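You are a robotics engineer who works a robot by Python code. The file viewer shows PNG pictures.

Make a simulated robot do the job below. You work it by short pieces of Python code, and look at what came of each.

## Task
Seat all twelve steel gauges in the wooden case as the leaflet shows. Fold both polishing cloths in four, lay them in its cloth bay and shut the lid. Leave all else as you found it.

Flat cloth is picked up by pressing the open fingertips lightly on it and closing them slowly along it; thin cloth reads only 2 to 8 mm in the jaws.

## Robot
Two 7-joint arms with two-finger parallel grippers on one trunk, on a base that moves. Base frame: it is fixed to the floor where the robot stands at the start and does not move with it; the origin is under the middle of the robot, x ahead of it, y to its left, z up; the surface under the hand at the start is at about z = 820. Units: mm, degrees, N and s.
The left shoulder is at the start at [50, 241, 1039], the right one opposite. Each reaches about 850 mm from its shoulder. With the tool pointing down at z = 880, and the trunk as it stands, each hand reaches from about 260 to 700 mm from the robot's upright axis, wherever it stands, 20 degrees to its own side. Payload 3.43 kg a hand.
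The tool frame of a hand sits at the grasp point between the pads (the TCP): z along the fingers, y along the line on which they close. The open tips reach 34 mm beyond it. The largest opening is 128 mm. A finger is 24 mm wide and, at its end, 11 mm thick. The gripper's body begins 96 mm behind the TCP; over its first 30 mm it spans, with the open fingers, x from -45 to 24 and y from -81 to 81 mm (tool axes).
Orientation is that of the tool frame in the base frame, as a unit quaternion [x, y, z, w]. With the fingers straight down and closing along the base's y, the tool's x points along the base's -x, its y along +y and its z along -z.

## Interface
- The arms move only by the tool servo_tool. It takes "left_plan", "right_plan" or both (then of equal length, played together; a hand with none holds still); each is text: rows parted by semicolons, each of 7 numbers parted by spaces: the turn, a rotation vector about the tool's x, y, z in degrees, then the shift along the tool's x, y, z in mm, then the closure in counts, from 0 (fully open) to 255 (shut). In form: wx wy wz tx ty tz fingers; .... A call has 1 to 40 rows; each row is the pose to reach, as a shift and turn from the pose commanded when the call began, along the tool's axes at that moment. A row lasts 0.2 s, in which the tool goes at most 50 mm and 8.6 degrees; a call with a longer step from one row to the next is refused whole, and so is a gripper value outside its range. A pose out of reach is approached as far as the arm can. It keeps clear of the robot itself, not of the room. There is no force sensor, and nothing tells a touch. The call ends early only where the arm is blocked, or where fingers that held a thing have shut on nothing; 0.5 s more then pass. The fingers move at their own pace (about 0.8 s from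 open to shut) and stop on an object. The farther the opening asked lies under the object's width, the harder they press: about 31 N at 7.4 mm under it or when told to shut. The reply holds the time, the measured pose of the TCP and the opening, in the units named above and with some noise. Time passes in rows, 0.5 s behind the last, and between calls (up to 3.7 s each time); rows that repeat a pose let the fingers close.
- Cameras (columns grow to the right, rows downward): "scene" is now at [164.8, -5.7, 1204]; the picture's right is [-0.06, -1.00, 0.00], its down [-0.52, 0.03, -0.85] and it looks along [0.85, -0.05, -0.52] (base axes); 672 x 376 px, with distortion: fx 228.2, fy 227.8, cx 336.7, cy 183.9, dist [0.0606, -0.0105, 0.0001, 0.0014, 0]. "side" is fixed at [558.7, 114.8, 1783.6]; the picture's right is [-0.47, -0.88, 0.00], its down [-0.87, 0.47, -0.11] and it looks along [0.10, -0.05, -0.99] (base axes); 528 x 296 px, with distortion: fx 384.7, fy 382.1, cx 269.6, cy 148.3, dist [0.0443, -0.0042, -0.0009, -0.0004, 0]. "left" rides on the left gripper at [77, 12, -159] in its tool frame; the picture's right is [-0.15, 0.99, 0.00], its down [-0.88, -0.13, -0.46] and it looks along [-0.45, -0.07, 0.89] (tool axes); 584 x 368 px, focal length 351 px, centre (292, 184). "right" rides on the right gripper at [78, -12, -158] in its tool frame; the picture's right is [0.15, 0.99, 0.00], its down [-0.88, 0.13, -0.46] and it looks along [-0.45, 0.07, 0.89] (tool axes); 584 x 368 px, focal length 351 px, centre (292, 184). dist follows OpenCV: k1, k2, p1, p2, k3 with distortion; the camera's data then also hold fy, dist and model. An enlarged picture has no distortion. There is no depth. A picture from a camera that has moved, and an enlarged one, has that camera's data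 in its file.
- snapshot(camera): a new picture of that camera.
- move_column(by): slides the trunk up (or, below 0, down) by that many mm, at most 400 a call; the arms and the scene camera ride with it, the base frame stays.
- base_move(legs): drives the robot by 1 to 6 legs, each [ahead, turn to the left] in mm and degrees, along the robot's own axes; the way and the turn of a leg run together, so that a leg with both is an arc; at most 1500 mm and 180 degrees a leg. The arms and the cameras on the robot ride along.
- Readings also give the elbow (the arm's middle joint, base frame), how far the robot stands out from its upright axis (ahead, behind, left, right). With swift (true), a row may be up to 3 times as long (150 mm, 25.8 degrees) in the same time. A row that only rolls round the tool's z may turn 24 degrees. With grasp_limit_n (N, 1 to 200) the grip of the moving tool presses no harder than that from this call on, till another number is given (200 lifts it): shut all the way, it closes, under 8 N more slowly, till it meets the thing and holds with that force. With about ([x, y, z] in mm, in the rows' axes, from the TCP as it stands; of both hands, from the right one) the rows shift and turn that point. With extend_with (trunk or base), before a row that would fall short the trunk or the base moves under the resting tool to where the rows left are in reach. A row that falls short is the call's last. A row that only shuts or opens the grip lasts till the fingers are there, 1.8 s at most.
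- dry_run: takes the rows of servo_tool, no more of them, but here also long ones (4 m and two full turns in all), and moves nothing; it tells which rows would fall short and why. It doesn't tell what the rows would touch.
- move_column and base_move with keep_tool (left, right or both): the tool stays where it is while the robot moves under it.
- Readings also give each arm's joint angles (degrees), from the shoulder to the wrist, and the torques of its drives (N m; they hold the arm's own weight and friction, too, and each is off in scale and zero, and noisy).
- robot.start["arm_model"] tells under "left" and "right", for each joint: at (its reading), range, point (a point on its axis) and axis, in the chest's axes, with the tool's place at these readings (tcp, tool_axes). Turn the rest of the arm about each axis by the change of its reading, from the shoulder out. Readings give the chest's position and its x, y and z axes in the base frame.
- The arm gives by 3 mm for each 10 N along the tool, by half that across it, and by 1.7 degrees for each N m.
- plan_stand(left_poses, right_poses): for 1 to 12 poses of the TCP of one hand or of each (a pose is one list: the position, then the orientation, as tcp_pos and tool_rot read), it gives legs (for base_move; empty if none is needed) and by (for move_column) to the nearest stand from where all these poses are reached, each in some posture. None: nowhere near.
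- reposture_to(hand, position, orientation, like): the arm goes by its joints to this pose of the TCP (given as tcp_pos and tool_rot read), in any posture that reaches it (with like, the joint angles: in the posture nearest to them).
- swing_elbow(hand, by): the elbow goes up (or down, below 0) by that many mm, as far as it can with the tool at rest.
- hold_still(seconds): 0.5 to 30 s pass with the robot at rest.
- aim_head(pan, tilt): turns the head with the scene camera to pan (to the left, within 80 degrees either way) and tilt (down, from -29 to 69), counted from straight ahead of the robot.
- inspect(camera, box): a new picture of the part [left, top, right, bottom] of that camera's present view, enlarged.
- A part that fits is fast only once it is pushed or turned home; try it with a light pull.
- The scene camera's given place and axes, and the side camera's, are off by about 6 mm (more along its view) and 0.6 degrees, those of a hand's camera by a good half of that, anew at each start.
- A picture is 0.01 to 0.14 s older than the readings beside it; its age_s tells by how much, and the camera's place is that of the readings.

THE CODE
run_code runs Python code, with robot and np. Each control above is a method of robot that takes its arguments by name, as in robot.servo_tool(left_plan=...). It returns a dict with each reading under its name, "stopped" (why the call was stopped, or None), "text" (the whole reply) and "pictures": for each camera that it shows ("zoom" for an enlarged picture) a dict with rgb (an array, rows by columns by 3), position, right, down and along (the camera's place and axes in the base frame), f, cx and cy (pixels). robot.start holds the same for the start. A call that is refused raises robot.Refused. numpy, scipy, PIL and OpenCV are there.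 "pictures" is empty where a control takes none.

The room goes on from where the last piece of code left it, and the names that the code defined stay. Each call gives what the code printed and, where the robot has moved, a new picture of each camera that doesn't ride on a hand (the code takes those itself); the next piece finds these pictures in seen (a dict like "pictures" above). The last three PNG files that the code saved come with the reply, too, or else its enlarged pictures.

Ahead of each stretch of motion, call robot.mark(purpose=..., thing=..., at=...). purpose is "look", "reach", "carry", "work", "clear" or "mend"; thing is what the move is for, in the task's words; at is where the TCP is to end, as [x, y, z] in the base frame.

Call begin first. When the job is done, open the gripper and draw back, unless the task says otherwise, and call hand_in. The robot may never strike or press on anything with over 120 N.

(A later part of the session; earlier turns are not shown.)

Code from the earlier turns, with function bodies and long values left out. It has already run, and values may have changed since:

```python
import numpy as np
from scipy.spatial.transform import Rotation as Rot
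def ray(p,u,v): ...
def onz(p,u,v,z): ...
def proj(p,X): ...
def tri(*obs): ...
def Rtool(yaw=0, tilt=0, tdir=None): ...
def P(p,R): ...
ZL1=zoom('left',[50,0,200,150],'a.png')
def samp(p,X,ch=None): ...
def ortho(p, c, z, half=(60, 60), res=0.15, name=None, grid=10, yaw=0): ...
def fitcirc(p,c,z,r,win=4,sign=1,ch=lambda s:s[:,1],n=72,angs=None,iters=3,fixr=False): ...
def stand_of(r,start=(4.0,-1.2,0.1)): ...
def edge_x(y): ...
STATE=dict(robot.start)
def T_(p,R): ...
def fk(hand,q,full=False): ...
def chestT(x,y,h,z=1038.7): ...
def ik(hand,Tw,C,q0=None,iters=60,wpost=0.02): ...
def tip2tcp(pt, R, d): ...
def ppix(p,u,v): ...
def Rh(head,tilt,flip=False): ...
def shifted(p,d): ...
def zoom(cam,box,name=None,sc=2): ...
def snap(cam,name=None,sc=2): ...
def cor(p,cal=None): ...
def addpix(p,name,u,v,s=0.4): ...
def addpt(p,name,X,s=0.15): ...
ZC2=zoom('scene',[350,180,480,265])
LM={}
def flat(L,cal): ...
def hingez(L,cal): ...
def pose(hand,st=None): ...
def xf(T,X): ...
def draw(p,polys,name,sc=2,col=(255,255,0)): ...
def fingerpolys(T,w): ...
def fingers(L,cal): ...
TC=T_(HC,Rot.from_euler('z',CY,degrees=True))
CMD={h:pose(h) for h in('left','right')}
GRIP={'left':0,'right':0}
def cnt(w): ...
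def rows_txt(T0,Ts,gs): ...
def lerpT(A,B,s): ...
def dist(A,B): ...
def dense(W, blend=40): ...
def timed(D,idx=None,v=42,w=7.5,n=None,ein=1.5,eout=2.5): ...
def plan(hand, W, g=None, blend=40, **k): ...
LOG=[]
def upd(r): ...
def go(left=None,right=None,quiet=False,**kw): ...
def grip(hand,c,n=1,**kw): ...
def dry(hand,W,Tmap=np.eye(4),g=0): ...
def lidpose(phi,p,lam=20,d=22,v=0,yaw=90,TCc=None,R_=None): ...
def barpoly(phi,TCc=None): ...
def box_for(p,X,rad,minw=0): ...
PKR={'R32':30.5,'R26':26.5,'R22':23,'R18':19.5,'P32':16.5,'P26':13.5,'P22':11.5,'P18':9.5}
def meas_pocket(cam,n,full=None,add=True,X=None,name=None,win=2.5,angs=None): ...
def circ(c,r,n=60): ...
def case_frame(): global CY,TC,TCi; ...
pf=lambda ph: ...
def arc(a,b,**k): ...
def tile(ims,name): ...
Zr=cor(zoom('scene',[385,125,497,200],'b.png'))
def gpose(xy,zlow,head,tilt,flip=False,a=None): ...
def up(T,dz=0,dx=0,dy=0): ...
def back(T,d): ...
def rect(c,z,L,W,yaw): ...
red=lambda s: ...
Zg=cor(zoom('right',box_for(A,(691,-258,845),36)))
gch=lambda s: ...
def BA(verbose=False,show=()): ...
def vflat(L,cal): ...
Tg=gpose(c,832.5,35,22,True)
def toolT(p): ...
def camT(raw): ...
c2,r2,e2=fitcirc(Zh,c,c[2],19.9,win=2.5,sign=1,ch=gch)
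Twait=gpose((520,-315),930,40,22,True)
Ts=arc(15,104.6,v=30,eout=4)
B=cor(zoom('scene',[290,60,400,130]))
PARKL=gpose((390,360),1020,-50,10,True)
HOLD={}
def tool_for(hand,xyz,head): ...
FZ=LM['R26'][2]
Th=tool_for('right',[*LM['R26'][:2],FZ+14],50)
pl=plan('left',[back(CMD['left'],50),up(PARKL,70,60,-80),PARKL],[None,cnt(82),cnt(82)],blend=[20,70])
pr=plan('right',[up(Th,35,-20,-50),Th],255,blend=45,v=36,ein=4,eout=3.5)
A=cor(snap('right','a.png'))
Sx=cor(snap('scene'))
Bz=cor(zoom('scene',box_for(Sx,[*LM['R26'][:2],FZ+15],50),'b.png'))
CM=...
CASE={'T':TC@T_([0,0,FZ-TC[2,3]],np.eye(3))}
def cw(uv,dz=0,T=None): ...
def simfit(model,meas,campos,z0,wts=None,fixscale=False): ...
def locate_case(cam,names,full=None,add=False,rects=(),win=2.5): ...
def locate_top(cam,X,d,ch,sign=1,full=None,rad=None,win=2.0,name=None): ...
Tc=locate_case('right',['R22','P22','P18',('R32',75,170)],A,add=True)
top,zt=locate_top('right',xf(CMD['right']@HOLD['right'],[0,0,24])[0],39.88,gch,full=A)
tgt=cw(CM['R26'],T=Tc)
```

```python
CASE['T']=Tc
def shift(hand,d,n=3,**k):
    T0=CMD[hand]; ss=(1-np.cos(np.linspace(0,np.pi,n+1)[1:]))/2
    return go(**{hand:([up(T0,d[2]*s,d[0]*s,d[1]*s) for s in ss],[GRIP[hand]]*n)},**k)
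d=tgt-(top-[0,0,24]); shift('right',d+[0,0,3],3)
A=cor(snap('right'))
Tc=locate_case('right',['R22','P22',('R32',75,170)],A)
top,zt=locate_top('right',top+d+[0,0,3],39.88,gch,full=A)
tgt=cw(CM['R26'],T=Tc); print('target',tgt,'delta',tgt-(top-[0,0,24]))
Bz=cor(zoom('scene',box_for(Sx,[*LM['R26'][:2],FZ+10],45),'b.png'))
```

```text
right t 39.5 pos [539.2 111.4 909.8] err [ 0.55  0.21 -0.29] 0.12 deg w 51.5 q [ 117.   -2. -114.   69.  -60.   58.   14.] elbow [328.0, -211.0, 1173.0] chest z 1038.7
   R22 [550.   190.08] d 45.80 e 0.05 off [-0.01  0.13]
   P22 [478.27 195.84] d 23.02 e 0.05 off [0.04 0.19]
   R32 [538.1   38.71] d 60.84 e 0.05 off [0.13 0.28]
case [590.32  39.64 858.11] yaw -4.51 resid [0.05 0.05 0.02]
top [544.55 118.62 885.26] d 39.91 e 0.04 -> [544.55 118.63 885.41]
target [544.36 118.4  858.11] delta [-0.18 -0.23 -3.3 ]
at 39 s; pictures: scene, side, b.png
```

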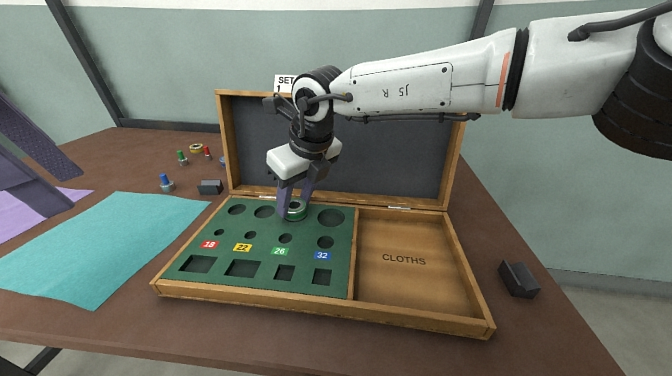

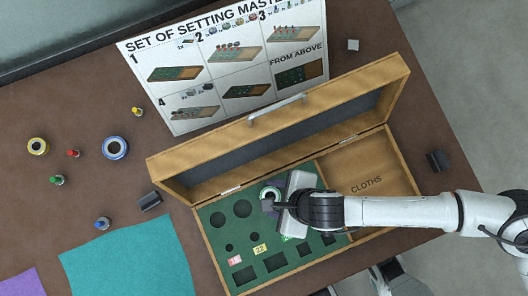

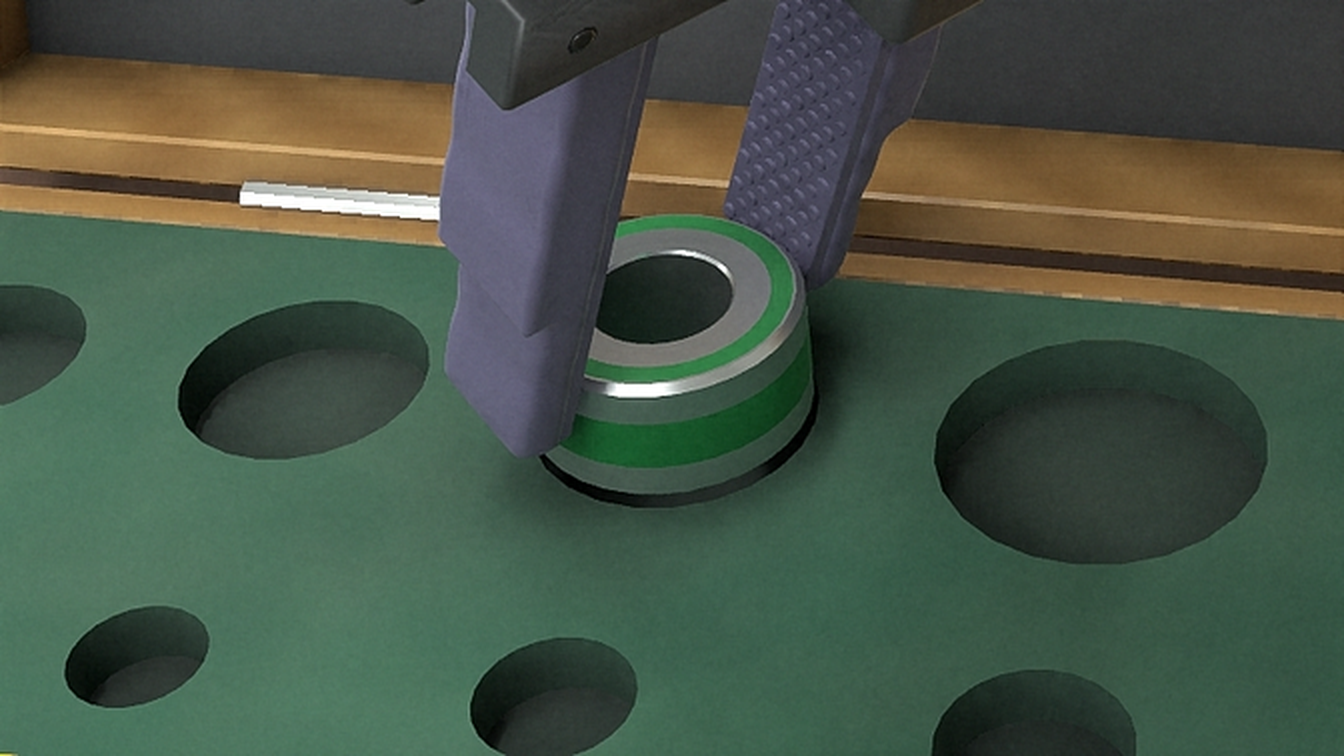

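```python
CASE['T']=Tc
def insert(hand,d,depth,n=5):
    # d: offset from the gauge's bottom centre to the pocket's mouth; sideways part first, then straight down
    T0=CMD[hand]; tot=d[2]-depth; zs=tot*(1-np.cos(np.linspace(0,np.pi,n+1)[1:]))/2
    return go(**{hand:([up(T0,z,d[0],d[1]) for z in zs],[GRIP[hand]]*n)})
d=tgt-(top-[0,0,24]); insert('right',d,10.5)
A=cor(snap('right'))
top2,zt=locate_top('right',top+d-[0,0,10.5],39.88,gch,full=A); print('bottom below felt',Tc[2,3]-(top2[2]-24))
Bz=cor(zoom('scene',box_for(Sx,[*LM['R26'][:2],FZ+10],45),'b.png'))
```

```text
right t 40.7 pos [539.2 110.7 896.5] err [ 0.73 -0.25  0.21] 0.12 deg w 51.5 q [ 116.   -2. -114.   70.  -62.   56.   15.] elbow [331.0, -212.0, 1168.0] chest z 1038.7
top [544.51 117.77 871.61] d 40.01 e 0.05 -> [544.49 117.81 872.25]
bottom below felt 9.863306996572419
at 41 s; pictures: scene, side, b.png
```

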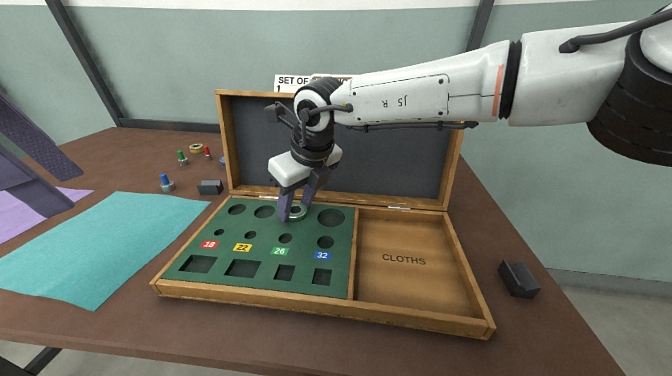

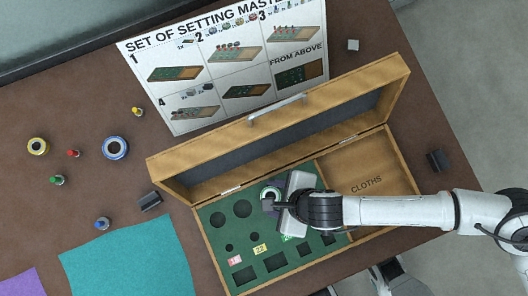

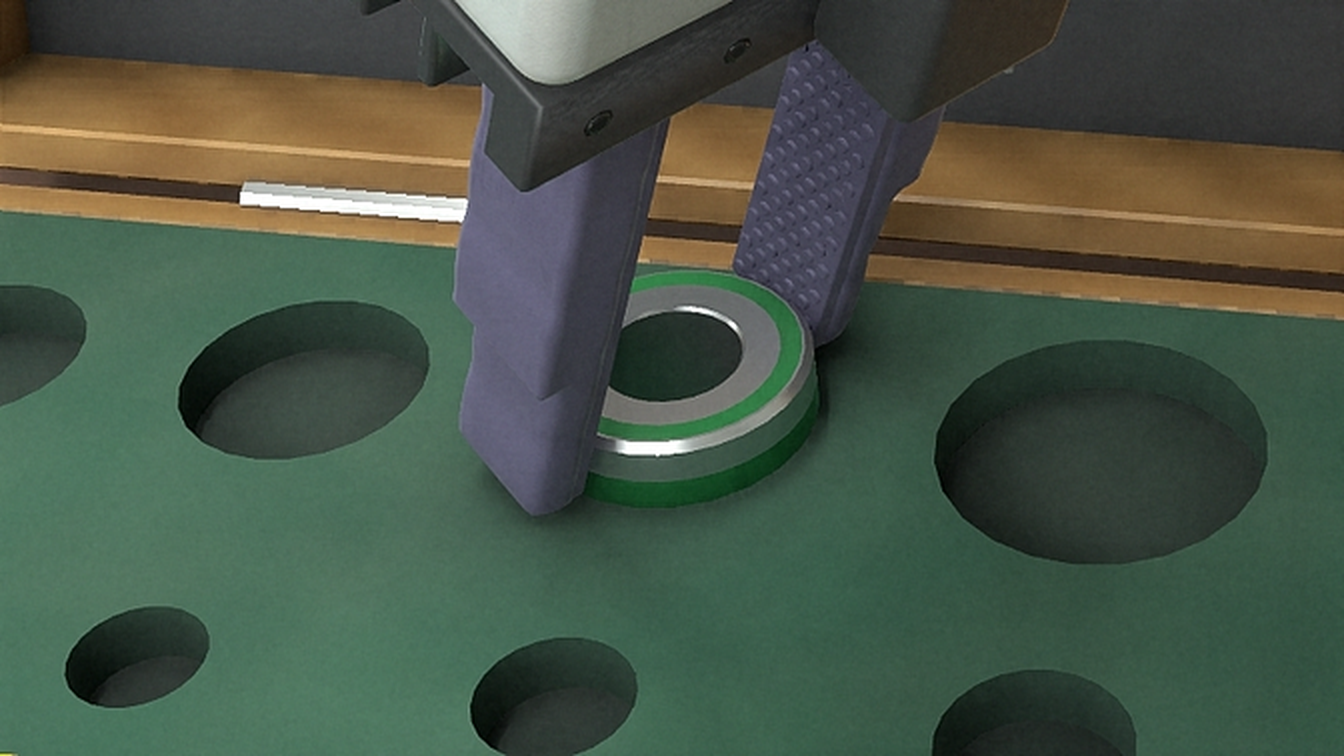

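```python
robot.mark(purpose='clear',thing='green ring gauge',at=[290,-450,960])
grip('right',cnt(64),quiet=True)
A=cor(snap('right'))
top3,zt=locate_top('right',top2-[0,0,3],39.88,gch,full=A); print('bottom below felt',Tc[2,3]-(top3[2]-24))
RR=np.array([957,-313,841.])
Cn=chestT(101,20,25); Tmap=chestT(4,-1.2,0.1)@np.linalg.inv(Cn)
Tpre=gpose((305,-450),935,-5,30,True)
Tg=gpose(RR,829,18,38,True); Th=up(back(Tg,25),25)
Tpl=gpose(cw(CM['R18']),880,60,38,True)
W=[Tpre,Tmap@gpose((640,-350),925,18,38,True),Tmap@Th,Tmap@Tg,Tmap@gpose((520,-330),925,25,38,True),Tmap@Tpl]
print(dry('right',W))
q=STATE['right_joint angles']
for T in W:
    q,e,el,wr=ik('right',np.linalg.inv(Tmap)@T,Cn,q); print(q.round(),round(e,1),el.round(),wr.round(),(np.linalg.inv(Tmap)@T)[:3,3])
```

```text
top [544.12 117.62 869.25] d 40.47 e 0.01 -> [544.03 117.79 872.17]
bottom below felt 9.945049149175475
right hand would fall short: row 6 (row 6: joint 4 at its end (1 is at the shoulder); short by 494.0 mm and 29.0 degrees; another posture of the arm reaches the last pose; with extend_with the robot looks for a place from which the rows are in reach)
[118. 114. -75. 136. -82. 100.  26.] 0.0 [ 282. -483.  992.] [ 441. -304. 1175.] [ 551.88 -264.37  970.44]
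[103. 122. -75. 119. -86.  78.   5.] 0.0 [ 233. -486. 1010.] [ 488. -399. 1145.] [ 625.79 -354.62  959.18]
[ 93.  67. -82.  46. -87.  62. -16.] 0.0 [ 493. -369. 1050.] [ 790. -367. 1094.] [ 928.15 -322.37  907.88]
[ 87.  63. -79.  40. -85.  57. -19.] 0.0 [ 504. -353. 1033.] [ 805. -362. 1049.] [ 942.79 -317.62  863.18]
[105. 142. -67. 134. -71.  83.  -6.] 0.0 [ 127. -459.  986.] [ 375. -398. 1145.] [ 506.46 -336.32  959.18]
[  95.   27.  -83.  112. -113.   72.   53.] 0.0 [ 558. -171. 1064.] [ 475.  116. 1100.] [547.66 242.03 914.18]
at 42 s; pictures: scene, side, 195_zoom.png
```

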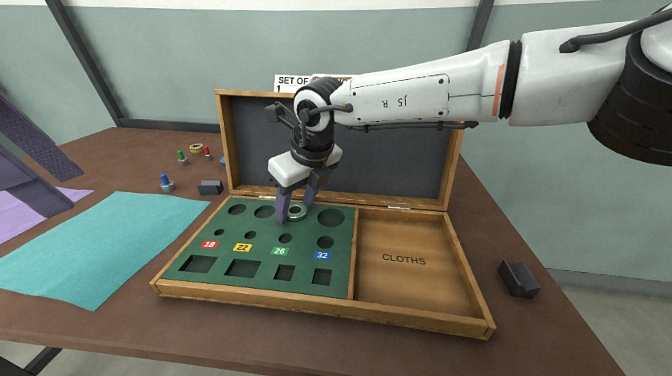

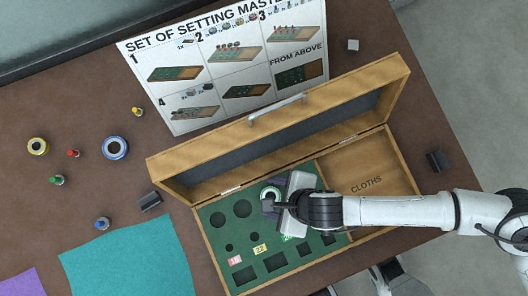

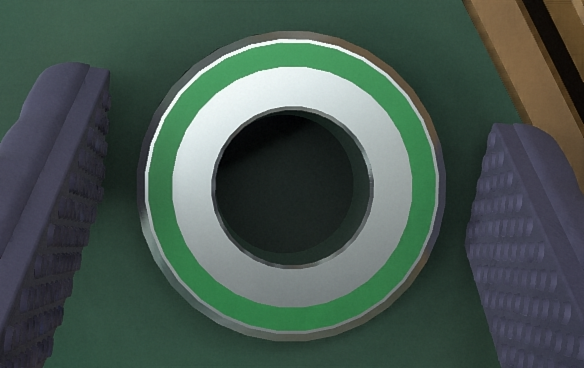

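```python
def depth_of(p,n,c0,z0,angs):
    c,r,e=fitcirc(p,c0,z0,PKR[n],win=3)
    best=[]
    for D in np.arange(8,16,0.1):
        a=np.radians(angs); dirs=np.stack([np.cos(a),np.sin(a),0*a],1)
        s1,_=samp(p,c+[0,0,-D+0.35]+r*dirs); s2,_=samp(p,c+[0,0,-D-0.35]+r*dirs)
        best.append(np.abs((s1-s2)[:,1].mean()-(s1-s2)[:,0].mean())+np.abs((s1-s2)[:,1].mean()))
    return np.arange(8,16,0.1)[np.argmax(best)],max(best),2*r
Zs=cor(zoom('scene',box_for(Sx,cw(CM['R32']),36)))
print('R32',depth_of(Zs,'R32',cw(CM['R32']),FZ,np.arange(-40,50,2)),depth_of(cor(ZL1),'R32',cw(CM['R32']),FZ,np.arange(-110,-30,2)))
print('R22',depth_of(cor(ZC2),'R22',cw(CM['R22']),FZ,np.arange(-30,60,2)),'R18',depth_of(cor(ZC2),'R18',cw(CM['R18']),FZ,np.arange(-30,60,2)),'P32',depth_of(cor(ZL1),'P32',cw(CM['P32']),FZ,np.arange(-120,-50,2)))
# ring height from the oblique view on the table
c,r,e=fitcirc(cor(Zg),(688.5,-259.2),844.1,19.94,win=1.5,sign=1,ch=gch); print(c,2*r)
draw(cor(Zg),[circ(c,r)]+[circ(c-[0,0,h],26) for h in (24,26)],'a.png')
Zs2=cor(zoom('scene',box_for(Sx,cw(CM['R26'],7),30))); draw(Zs2,[],'b.png')
```

```text
R32 (np.float64(11.799999999999986), np.float64(7.627011374055426), np.float64(60.767866104846874)) (np.float64(11.999999999999986), np.float64(6.167737030861078), np.float64(60.766056260909224))
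R22 (np.float64(11.999999999999986), np.float64(7.049031800780497), np.float64(45.82905924023416)) R18 (np.float64(11.199999999999989), np.float64(2.6257222879080304), np.float64(38.82794271656384)) P32 (np.float64(11.799999999999986), np.float64(8.704457266129825), np.float64(32.92762229098538))
[ 689.46 -260.62  844.1 ] 40.02974111736544
at 42 s; pictures: a.png, b.png
```

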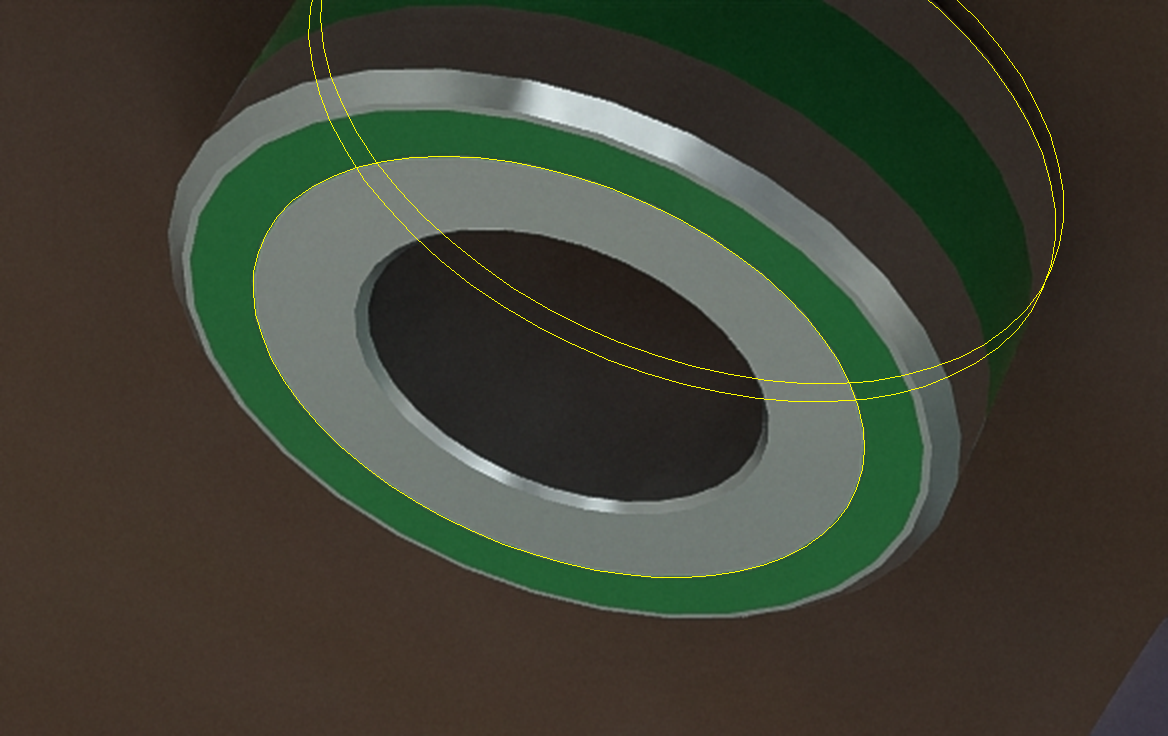

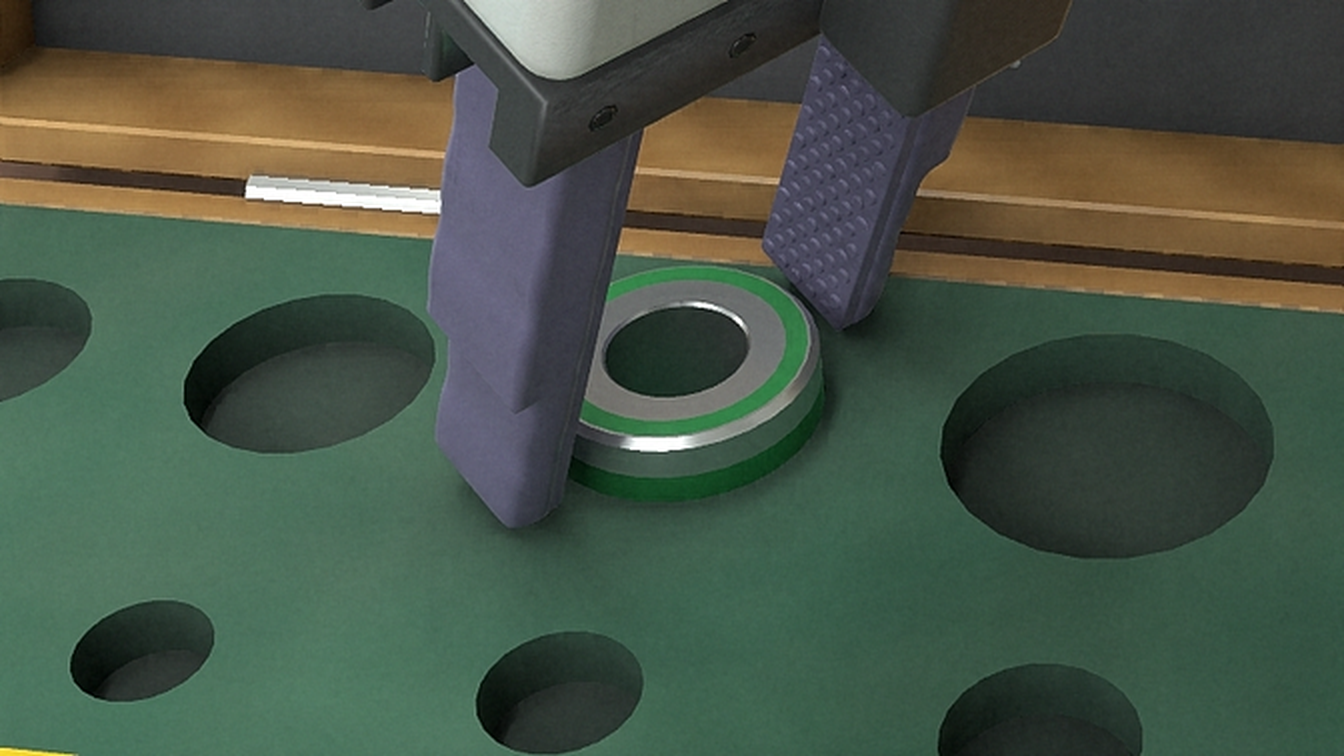

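```python
TZ=818.7
Cn=chestT(102.4,14.5,18); Tmap=chestT(4,-1.2,0.1)@np.linalg.inv(Cn)
Tpre=gpose((375,-445),925,5,35,True)
Tg=gpose(RR,829,12,42,True); Th=up(back(Tg,25),25)
Tpl=gpose(cw(CM['R18']),880,58,42,True)
W=[up(CMD['right'],45,-10,-10),gpose((480,-170),935,40,28,True),Tpre,Tmap@Th,Tmap@Tg,Tmap@gpose((640,-335),915,35,42,True),Tmap@gpose((545,-270),915,55,42,True),Tmap@gpose((535,0),915,65,42,True),Tmap@Tpl]
print(dry('right',W))
q=STATE['right_joint angles']
for T in W[2:]:
    q,e,el,wr=ik('right',np.linalg.inv(Tmap)@T,Cn,q); print(q.round(),round(e,1),el.round(),wr.round(),(np.linalg.inv(Tmap)@T)[:3,3])
```

```text
every row is in reach
[123. 109. -90. 129. -88.  88.  16.] 0.0 [ 251. -506.  993.] [ 454. -352. 1153.] [ 579.16 -299.15  959.73]
[ 97.  59. -93.  51. -87.  52.  -2.] 0.0 [ 472. -386. 1059.] [ 770. -353. 1081.] [ 924.2  -319.97  905.88]
[ 89.  54. -87.  44. -88.  49.  -6.] 0.0 [ 486. -367. 1035.] [ 786. -349. 1038.] [ 940.56 -316.49  862.3 ]
[ 94. 113. -76. 113. -73.  66. -17.] 0.0 [ 219. -510. 1036.] [ 497. -435. 1124.] [ 626.23 -344.64  948.3 ]
[ 93. 121. -74. 125. -58.  71. -33.] 0.0 [ 172. -506. 1036.] [ 445. -413. 1124.] [ 535.36 -283.77  948.3 ]
[ 87.  73. -66. 138. -89.  65.  21.] 0.0 [ 416. -444. 1041.] [ 461. -158. 1124.] [527.9  -15.23 948.3 ]
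[  94.   19.  -85.  108. -118.   68.   55.] 0.0 [ 534. -184. 1063.] [ 462.  107. 1089.] [546.22 240.72 913.3 ]
at 42 s; pictures: scene, side
```

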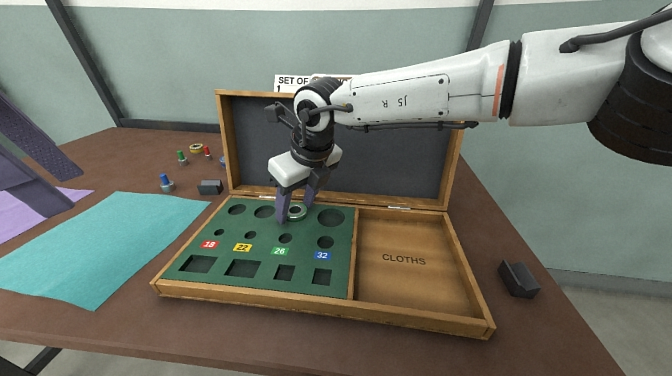

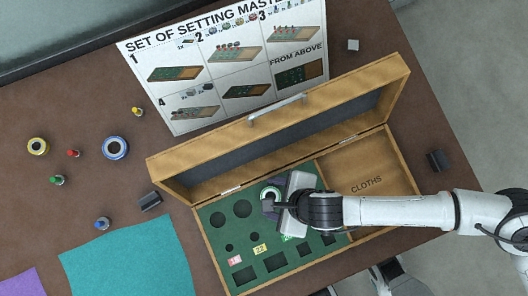

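```python
robot.mark(purpose='reach',thing='red ring gauge',at=[float(a) for a in Tg[:3,3]])
go(right=plan('right',W[:3],[None,cnt(62),cnt(62)],blend=[25,120]))
def resync():
    for h in('left','right'): CMD[h]=pose(h)
def drive(legs,**k):
    r=robot.base_move(legs=legs,**k); upd(r); resync(); LOG.append(r['text'])
    print('stopped',r['stopped'],'t',STATE['t'],'base',STATE['robot x, y, heading'],'chest',STATE['chest position'],'L',STATE['left_tcp_pos'],'R',STATE['right_tcp_pos'])
    extra=[l for l in r['text'].split('\n') if l.split(':')[0] not in r]
    if extra: print(extra)
    return r
r=drive([[100,18]])
Sx=cor(snap('scene'))
Tsc=locate_case('scene',['R32','P32','P26','P18','R18'],Sx,win=6)
```

```text
right t 45.5 pos [ 360.9 -446.6  959.2] err [-0.38 -0.4  -0.53] 0.17 deg w 63.4 q [ 145.  110. -107.  128.  -91.   95.   16.] elbow [6.0, -540.0, 965.0] chest z 1038.8
stopped None t 47.1 base [102.3, 19.1, 18.5] chest [100.2, 16.6, 1038.8] L [353.3, 483.2, 1055.2] R [583.4, -293.4, 959.2]
   R32 [538.09  37.33] d 60.74 e 0.05 off [ 0.01 -1.31]
   P32 [466.44  43.11] d 32.94 e 0.05 off [ 0.14 -1.19]
   P26 [472.77 122.78] d 26.97 e 0.05 off [ 0.19 -1.28]
   P18 [483.7  259.14] d 19.00 e 0.02 off [ 0.35 -1.49]
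   R18 [555.3  253.36] d 38.86 e 0.05 off [ 0.17 -1.61]
case [590.73  38.27 857.63] yaw -4.57 resid [0.05 0.03 0.04 0.04 0.05]
at 47 s; pictures: scene, side, 207_zoom.png, 208_zoom.png, 209_zoom.png
```

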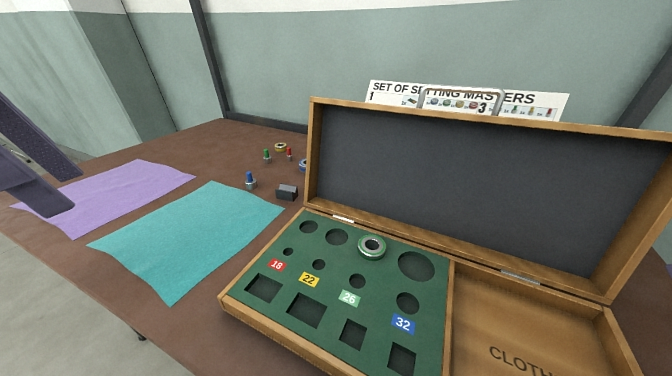

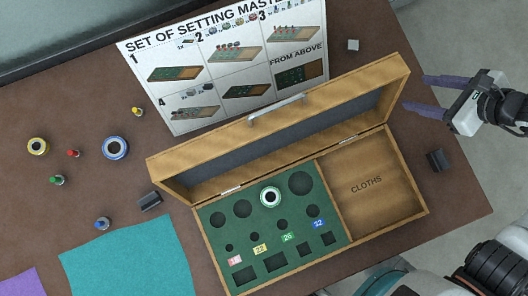

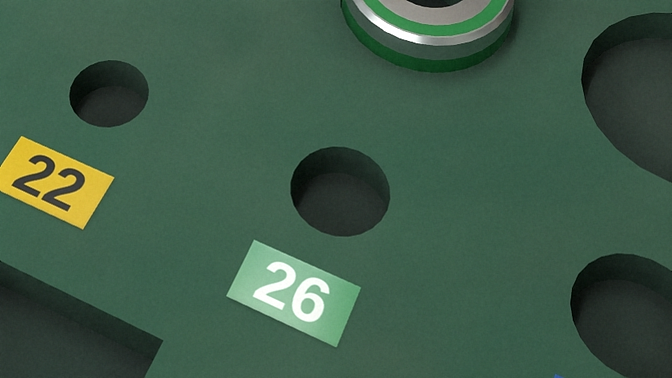

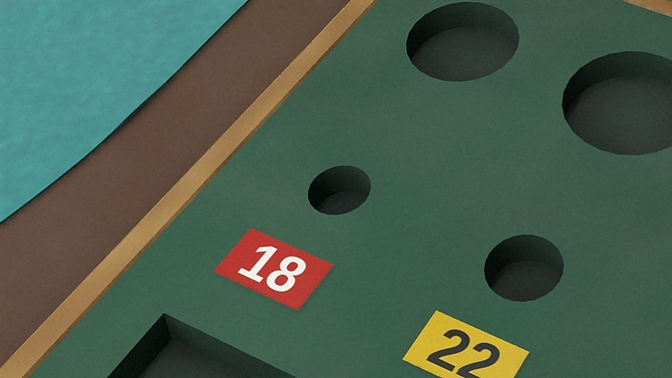

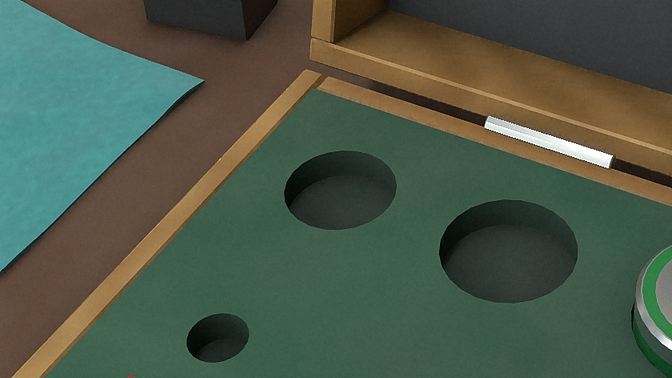

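```python
go(right=plan('right',[gpose((720,-338),915,14,40,True),Th],None,blend=70))
A=cor(snap('right','a.png'))
Zrr=cor(zoom('right',box_for(A,RR,32),'b.png'))
```

```text
right t 49.9 pos [ 924.8 -320.1  905.4] err [ 0.6  -0.13 -0.48] 0.12 deg w 63.4 q [ 109.   57. -118.   50.  -71.   45.   -5.] elbow [471.0, -378.0, 1089.0] chest z 1038.4
at 50 s; pictures: scene, side, a.png, b.png
```

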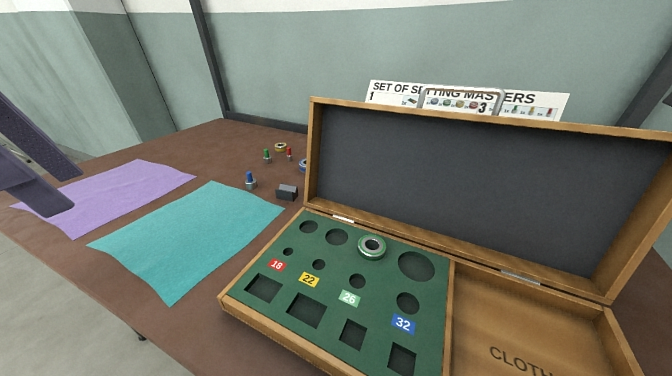

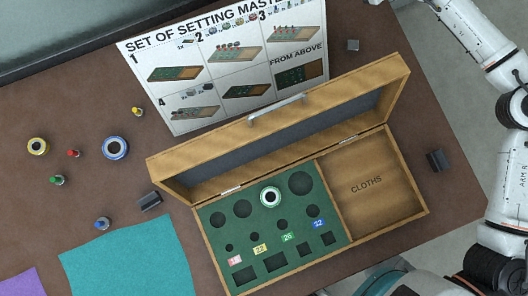

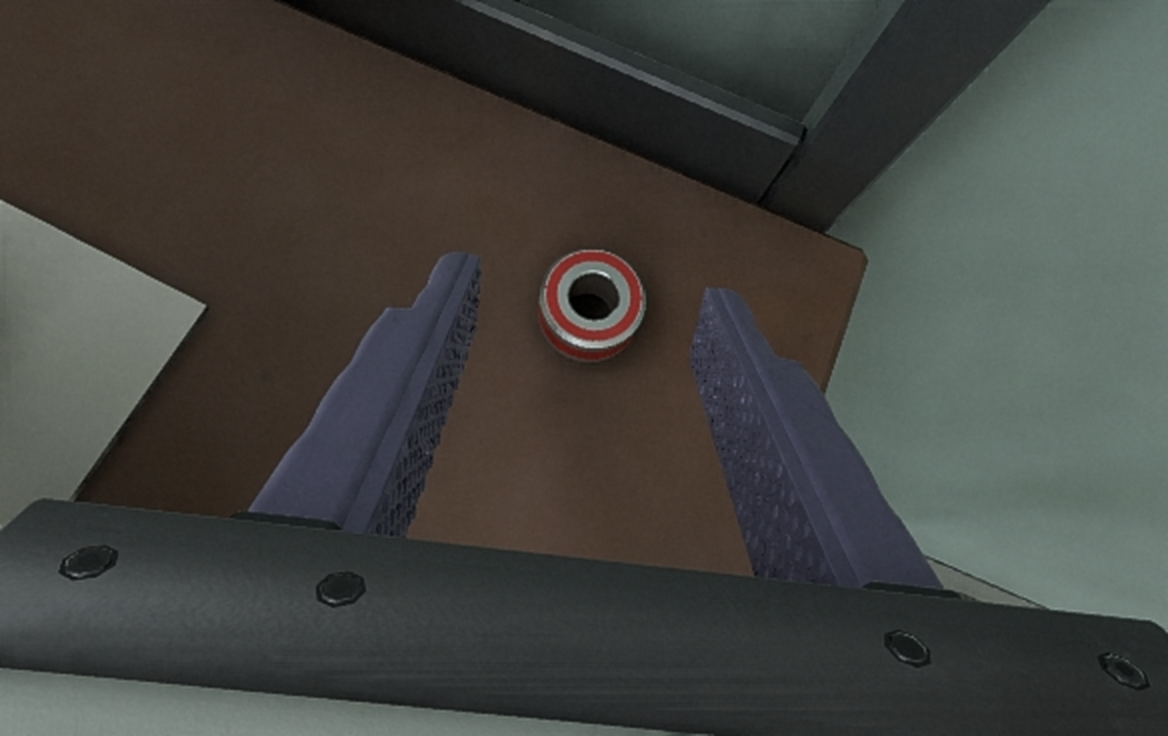

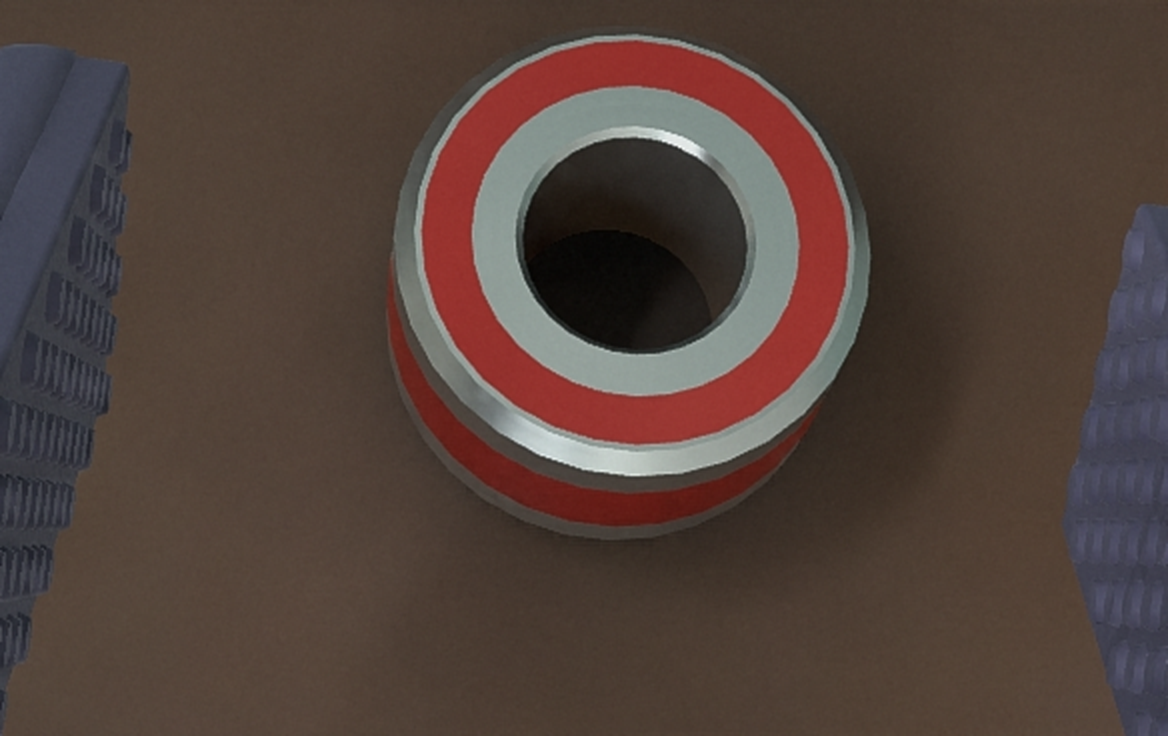

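```python
rch=lambda s:s[:,0]-s[:,1]
c0=onz(Zrr,318,120.5,841); c,r,e=fitcirc(Zrr,c0,841,13,win=1.5,sign=1,ch=rch); o=Zrr['position']; top=o+(c-o)*25.92/(2*r); print(c,2*r,e,top)
draw(Zrr,[circ(top,12.96),circ(top-[0,0,20],19)],'b.png')
print('scene',tri((Zrr,318,120.5),ppix(cor(Zr),615,221)))
Tg=gpose(top,top[2]-22+9.5,12,42,True)
go(right=plan('right',[up(back(Tg,8),10),Tg],v=30,blend=12))
grip('right',255)
A=cor(snap('right'))
top1,zt=locate_top('right',top,25.92,rch,full=A,name='a.png')
HOLD['right']=np.linalg.inv(CMD['right'])@T_(top1-[0,0,22],Rot.from_euler('z',12,degrees=True)); print(HOLD['right'][:3,3])
```

```text
[ 967.51 -313.87  841.  ] 25.903504540873108 0.0009493377966691696 [ 967.57 -313.86  840.85]
scene (array([ 967.56, -314.92,  838.97]), [1.2, 1.2])
right t 51.1 pos [ 951.6 -317.4  862. ] err [ 0.47 -0.04  0.35] 0.30 deg w 63.4 q [  98.   50. -113.   35.  -64.   43.  -15.] elbow [497.0, -343.0, 1060.0] chest z 1038.4
right t 51.8 pos [ 951.7 -317.6  861.7] err [ 0.57 -0.24  0.05] 0.20 deg w 37.4 q [  98.   50. -113.   35.  -64.   43.  -14.] elbow [497.0, -343.0, 1060.0] chest z 1038.4
top [ 967.44 -313.22  840.85] d 25.94 e 0.00 -> [ 967.4  -313.22  840.97]
[-16.1   -0.67  42.94]
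at 52 s; pictures: scene, side, b.png, a.png
```

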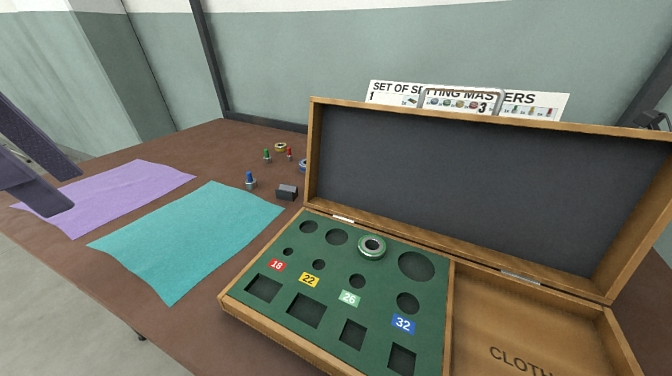

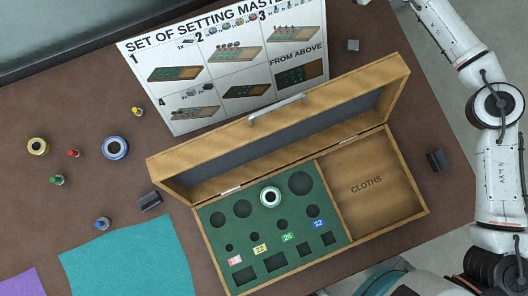

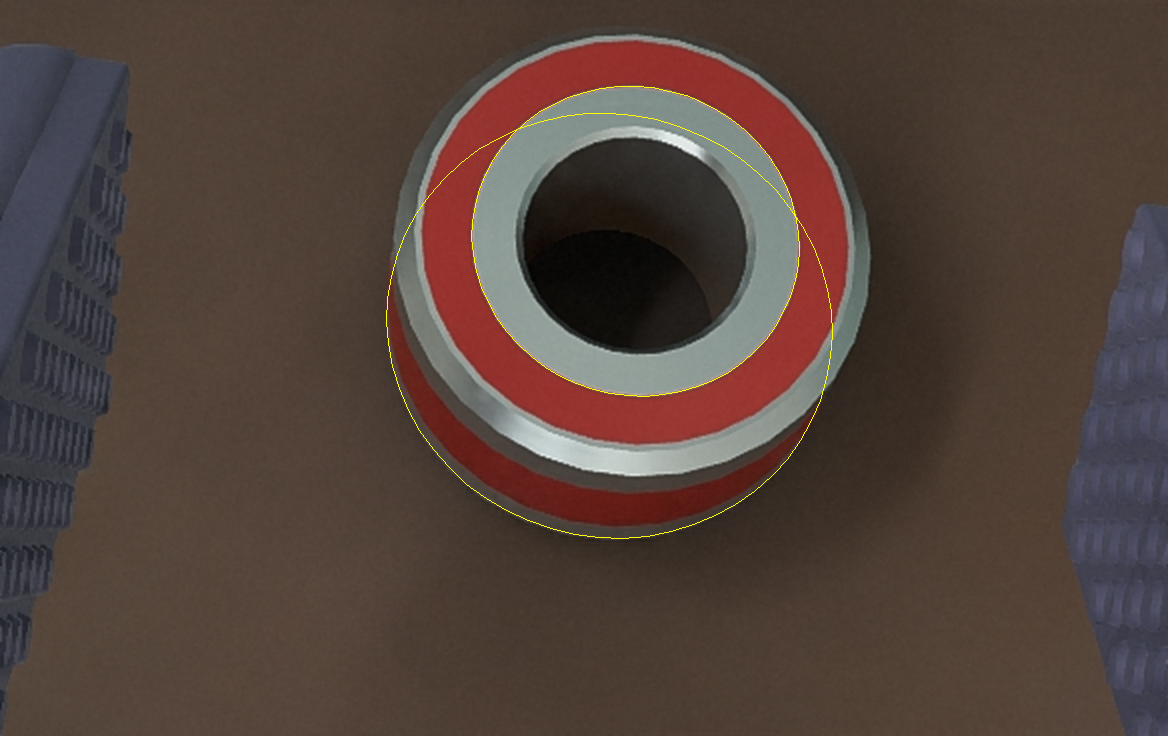

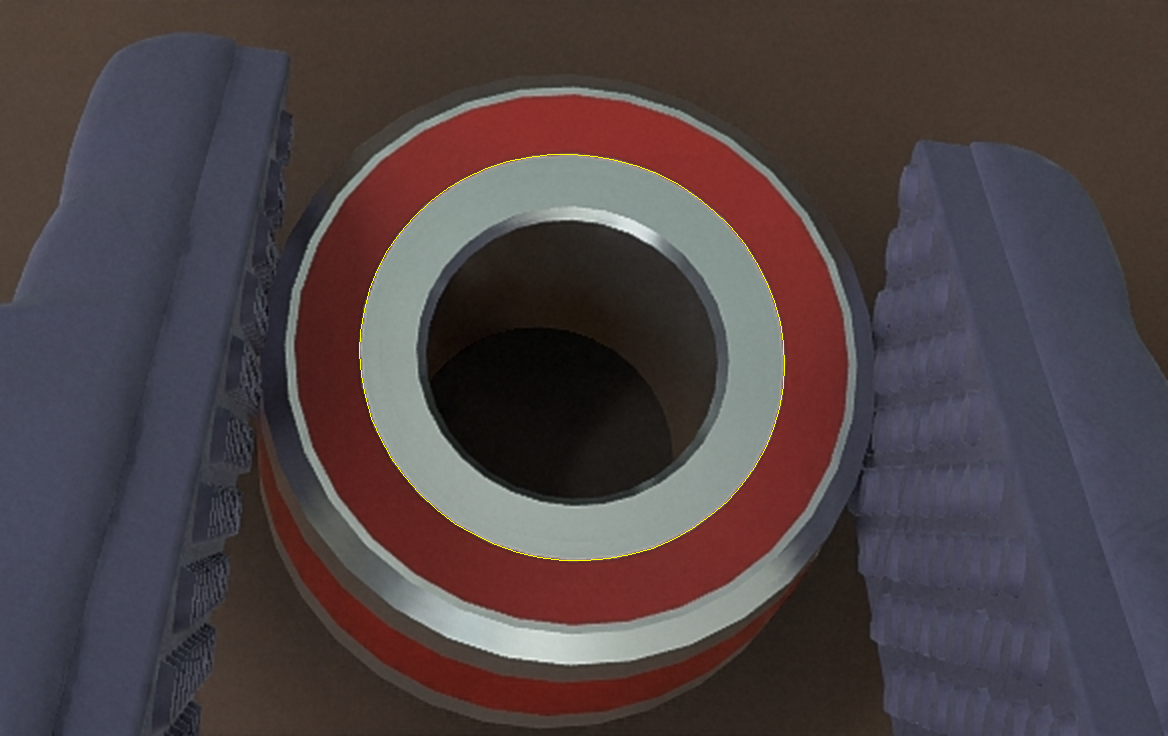

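```python
tg=cw(CM['R18']); Th=tool_for('right',tg+[0,0,8],58)
W=[up(CMD['right'],60,-15,-5),tool_for('right',[690,-345,900],25),tool_for('right',[545,-280,910],50),tool_for('right',[530,40,905],64),up(Th,28,-3,-8),Th]
print(dry('right',W,g=255))
robot.mark(purpose='carry',thing='red ring gauge',at=[float(a) for a in up(Th,-16)[:3,3]])
go(right=plan('right',W,255,blend=[35,70,70,80,20],v=42,eout=4))
A=cor(snap('right','a.png'))
Sx=cor(snap('scene')); Bz=cor(zoom('scene',box_for(Sx,tg+[0,0,10],40),'b.png'))
```

```text
every row is in reach
right t 57.6 pos [548.2 240.5 908.5] err [ 1.39  0.1  -0.29] 0.07 deg w 37.4 q [ 119.   16. -112.  108. -107.   45.   66.] elbow [501.0, -177.0, 1177.0] chest z 1038.5
at 58 s; pictures: scene, side, a.png, b.png
```

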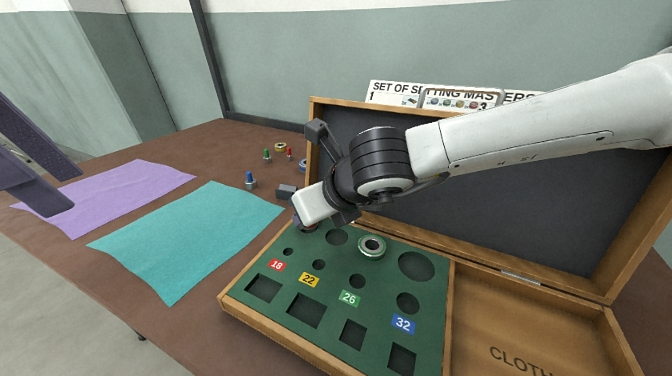

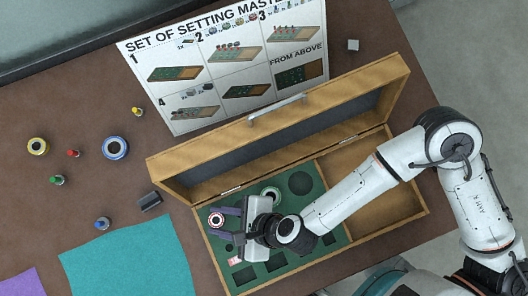

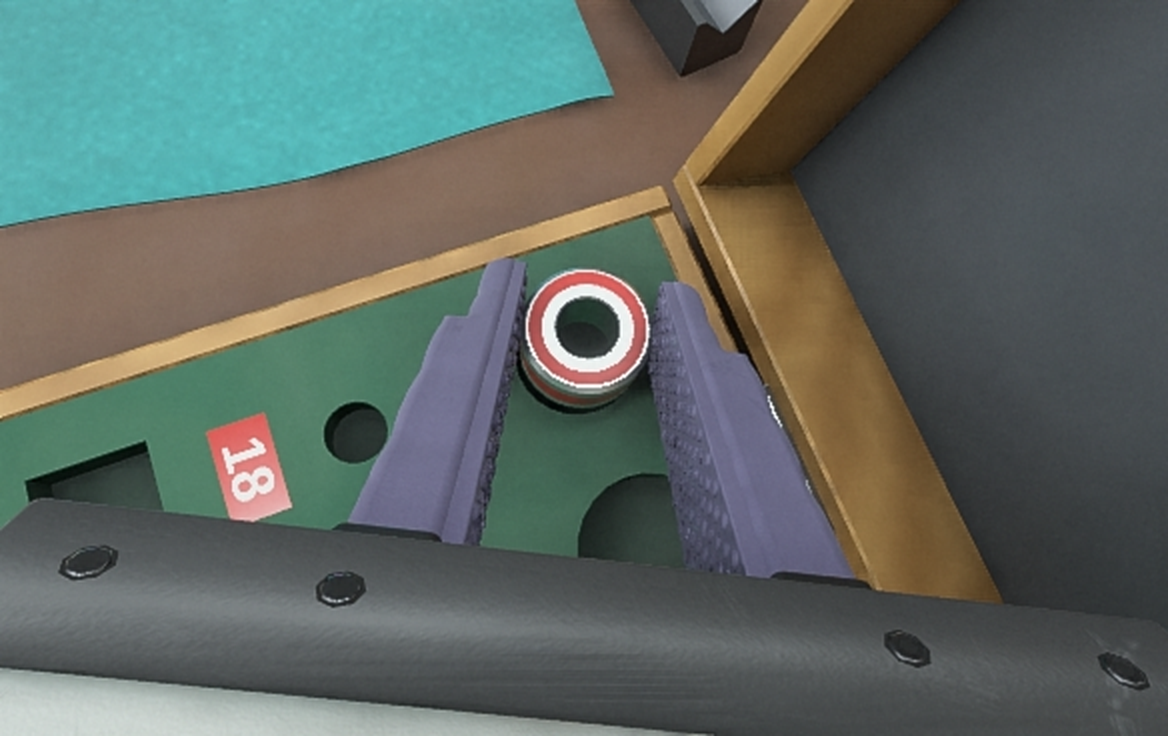

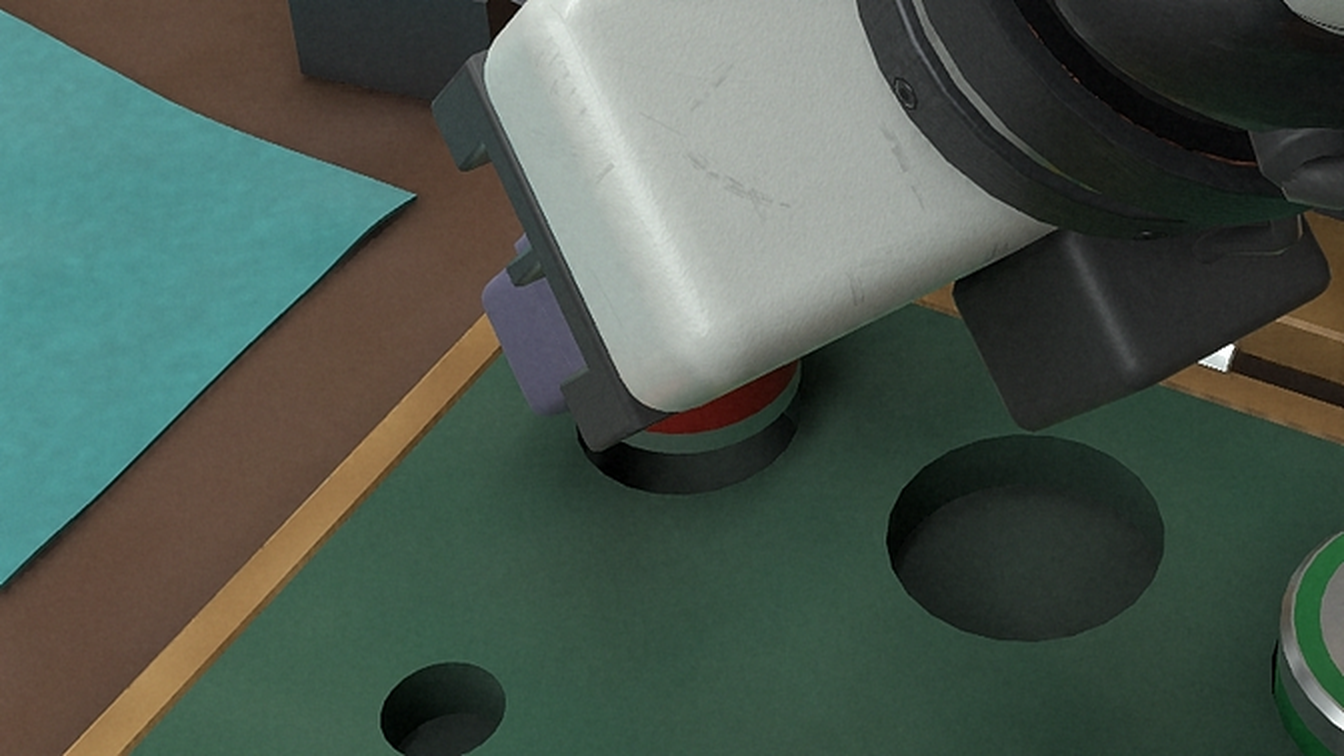

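```python
Tc=locate_case('right',[('P18',0,300),('R22',62,160),('R18',200,275)],A,win=2.5)
top,zt=locate_top('right',xf(pose('right')@HOLD['right'],[0,0,22])[0],25.92,rch,full=A)
tgt=cw(CM['R18'],T=Tc); d=tgt-(top-[0,0,22]); print('target',tgt,'delta',d)
zt2=cor(zoom('right',box_for(A,top-[0,0,15],32)))
draw(zt2,[circ(top-[0,0,20],19),circ(tgt,19.45)],'a.png')
```

```text
P18 [483.7  261.23] d 19.00 e 0.04 off [0.35 0.6 ]
   R22 [550.45 190.67] d 45.84 e 0.05 off [0.43 0.49]
   R18 [555.57 255.44] d 38.84 e 0.05 off [0.44 0.47]
case [590.58  40.1  858.32] yaw -4.54 resid [0.04 0.04 0.06]
top [556.5  254.91 887.8 ] d 25.93 e 0.00 -> [556.48 254.89 887.87]
target [555.53 255.45 858.32] delta [-0.95  0.56 -7.55]
at 58 s; pictures: a.png
```

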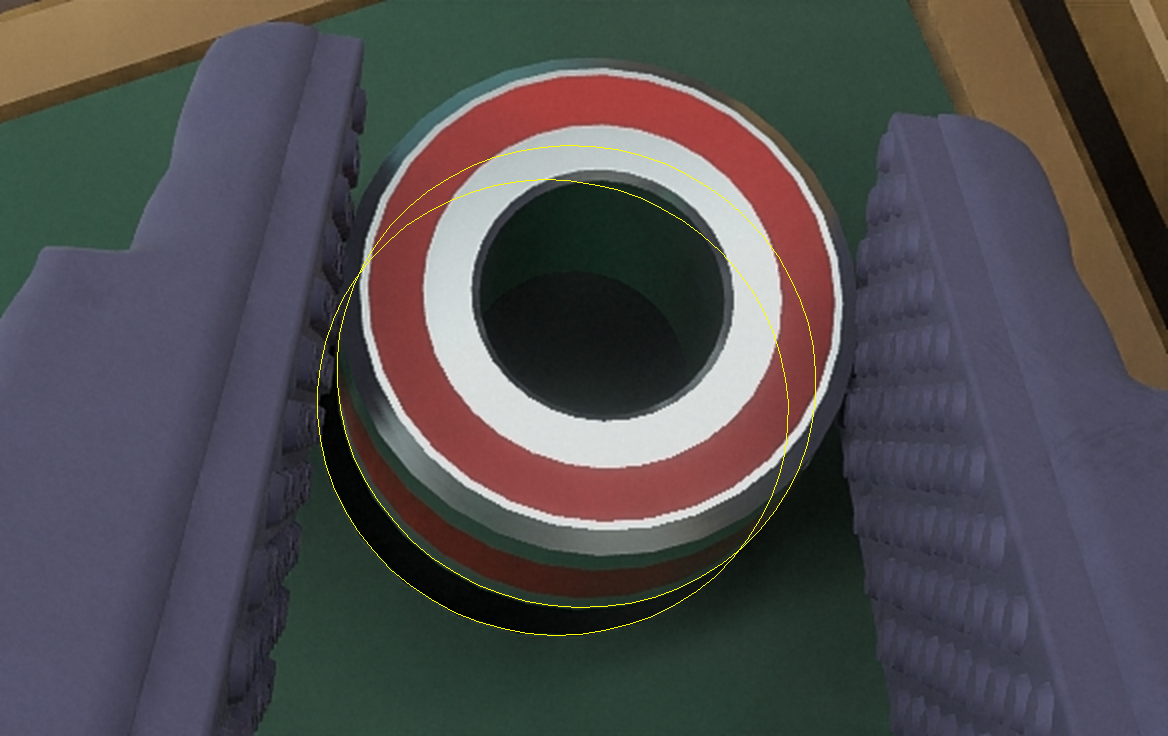

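```python
CASE['T']=Tc
insert('right',d,8.3)
A=cor(snap('right'))
top2,zt=locate_top('right',top+d-[0,0,8.3],25.92,rch,full=A); dep=Tc[2,3]-(top2[2]-22); print('bottom below felt',dep)
if dep>6.5:
    robot.mark(purpose='clear',thing='red ring gauge',at=[float(a) for a in up(CMD['right'],45)[:3,3]])
    grip('right',cnt(50),quiet=True)
    A=cor(snap('right'))
    top3,zt=locate_top('right',top2-[0,0,3],25.92,rch,full=A,name='a.png'); print('bottom below felt',Tc[2,3]-(top3[2]-22))
```

```text
right t 58.9 pos [547.2 241.6 893.2] err [1.35 0.65 0.25] 0.10 deg w 37.4 q [ 117.   16. -112.  109. -111.   44.   68.] elbow [505.0, -173.0, 1168.0] chest z 1038.5
top [555.52 255.98 872.02] d 25.97 e 0.00 -> [555.43 255.89 872.41]
bottom below felt 7.915274322565438
top [555.29 255.83 869.41] d 25.87 e 0.00 -> [555.37 255.92 869.06]
bottom below felt 11.268386698139011
at 60 s; pictures: scene, side, a.png
```

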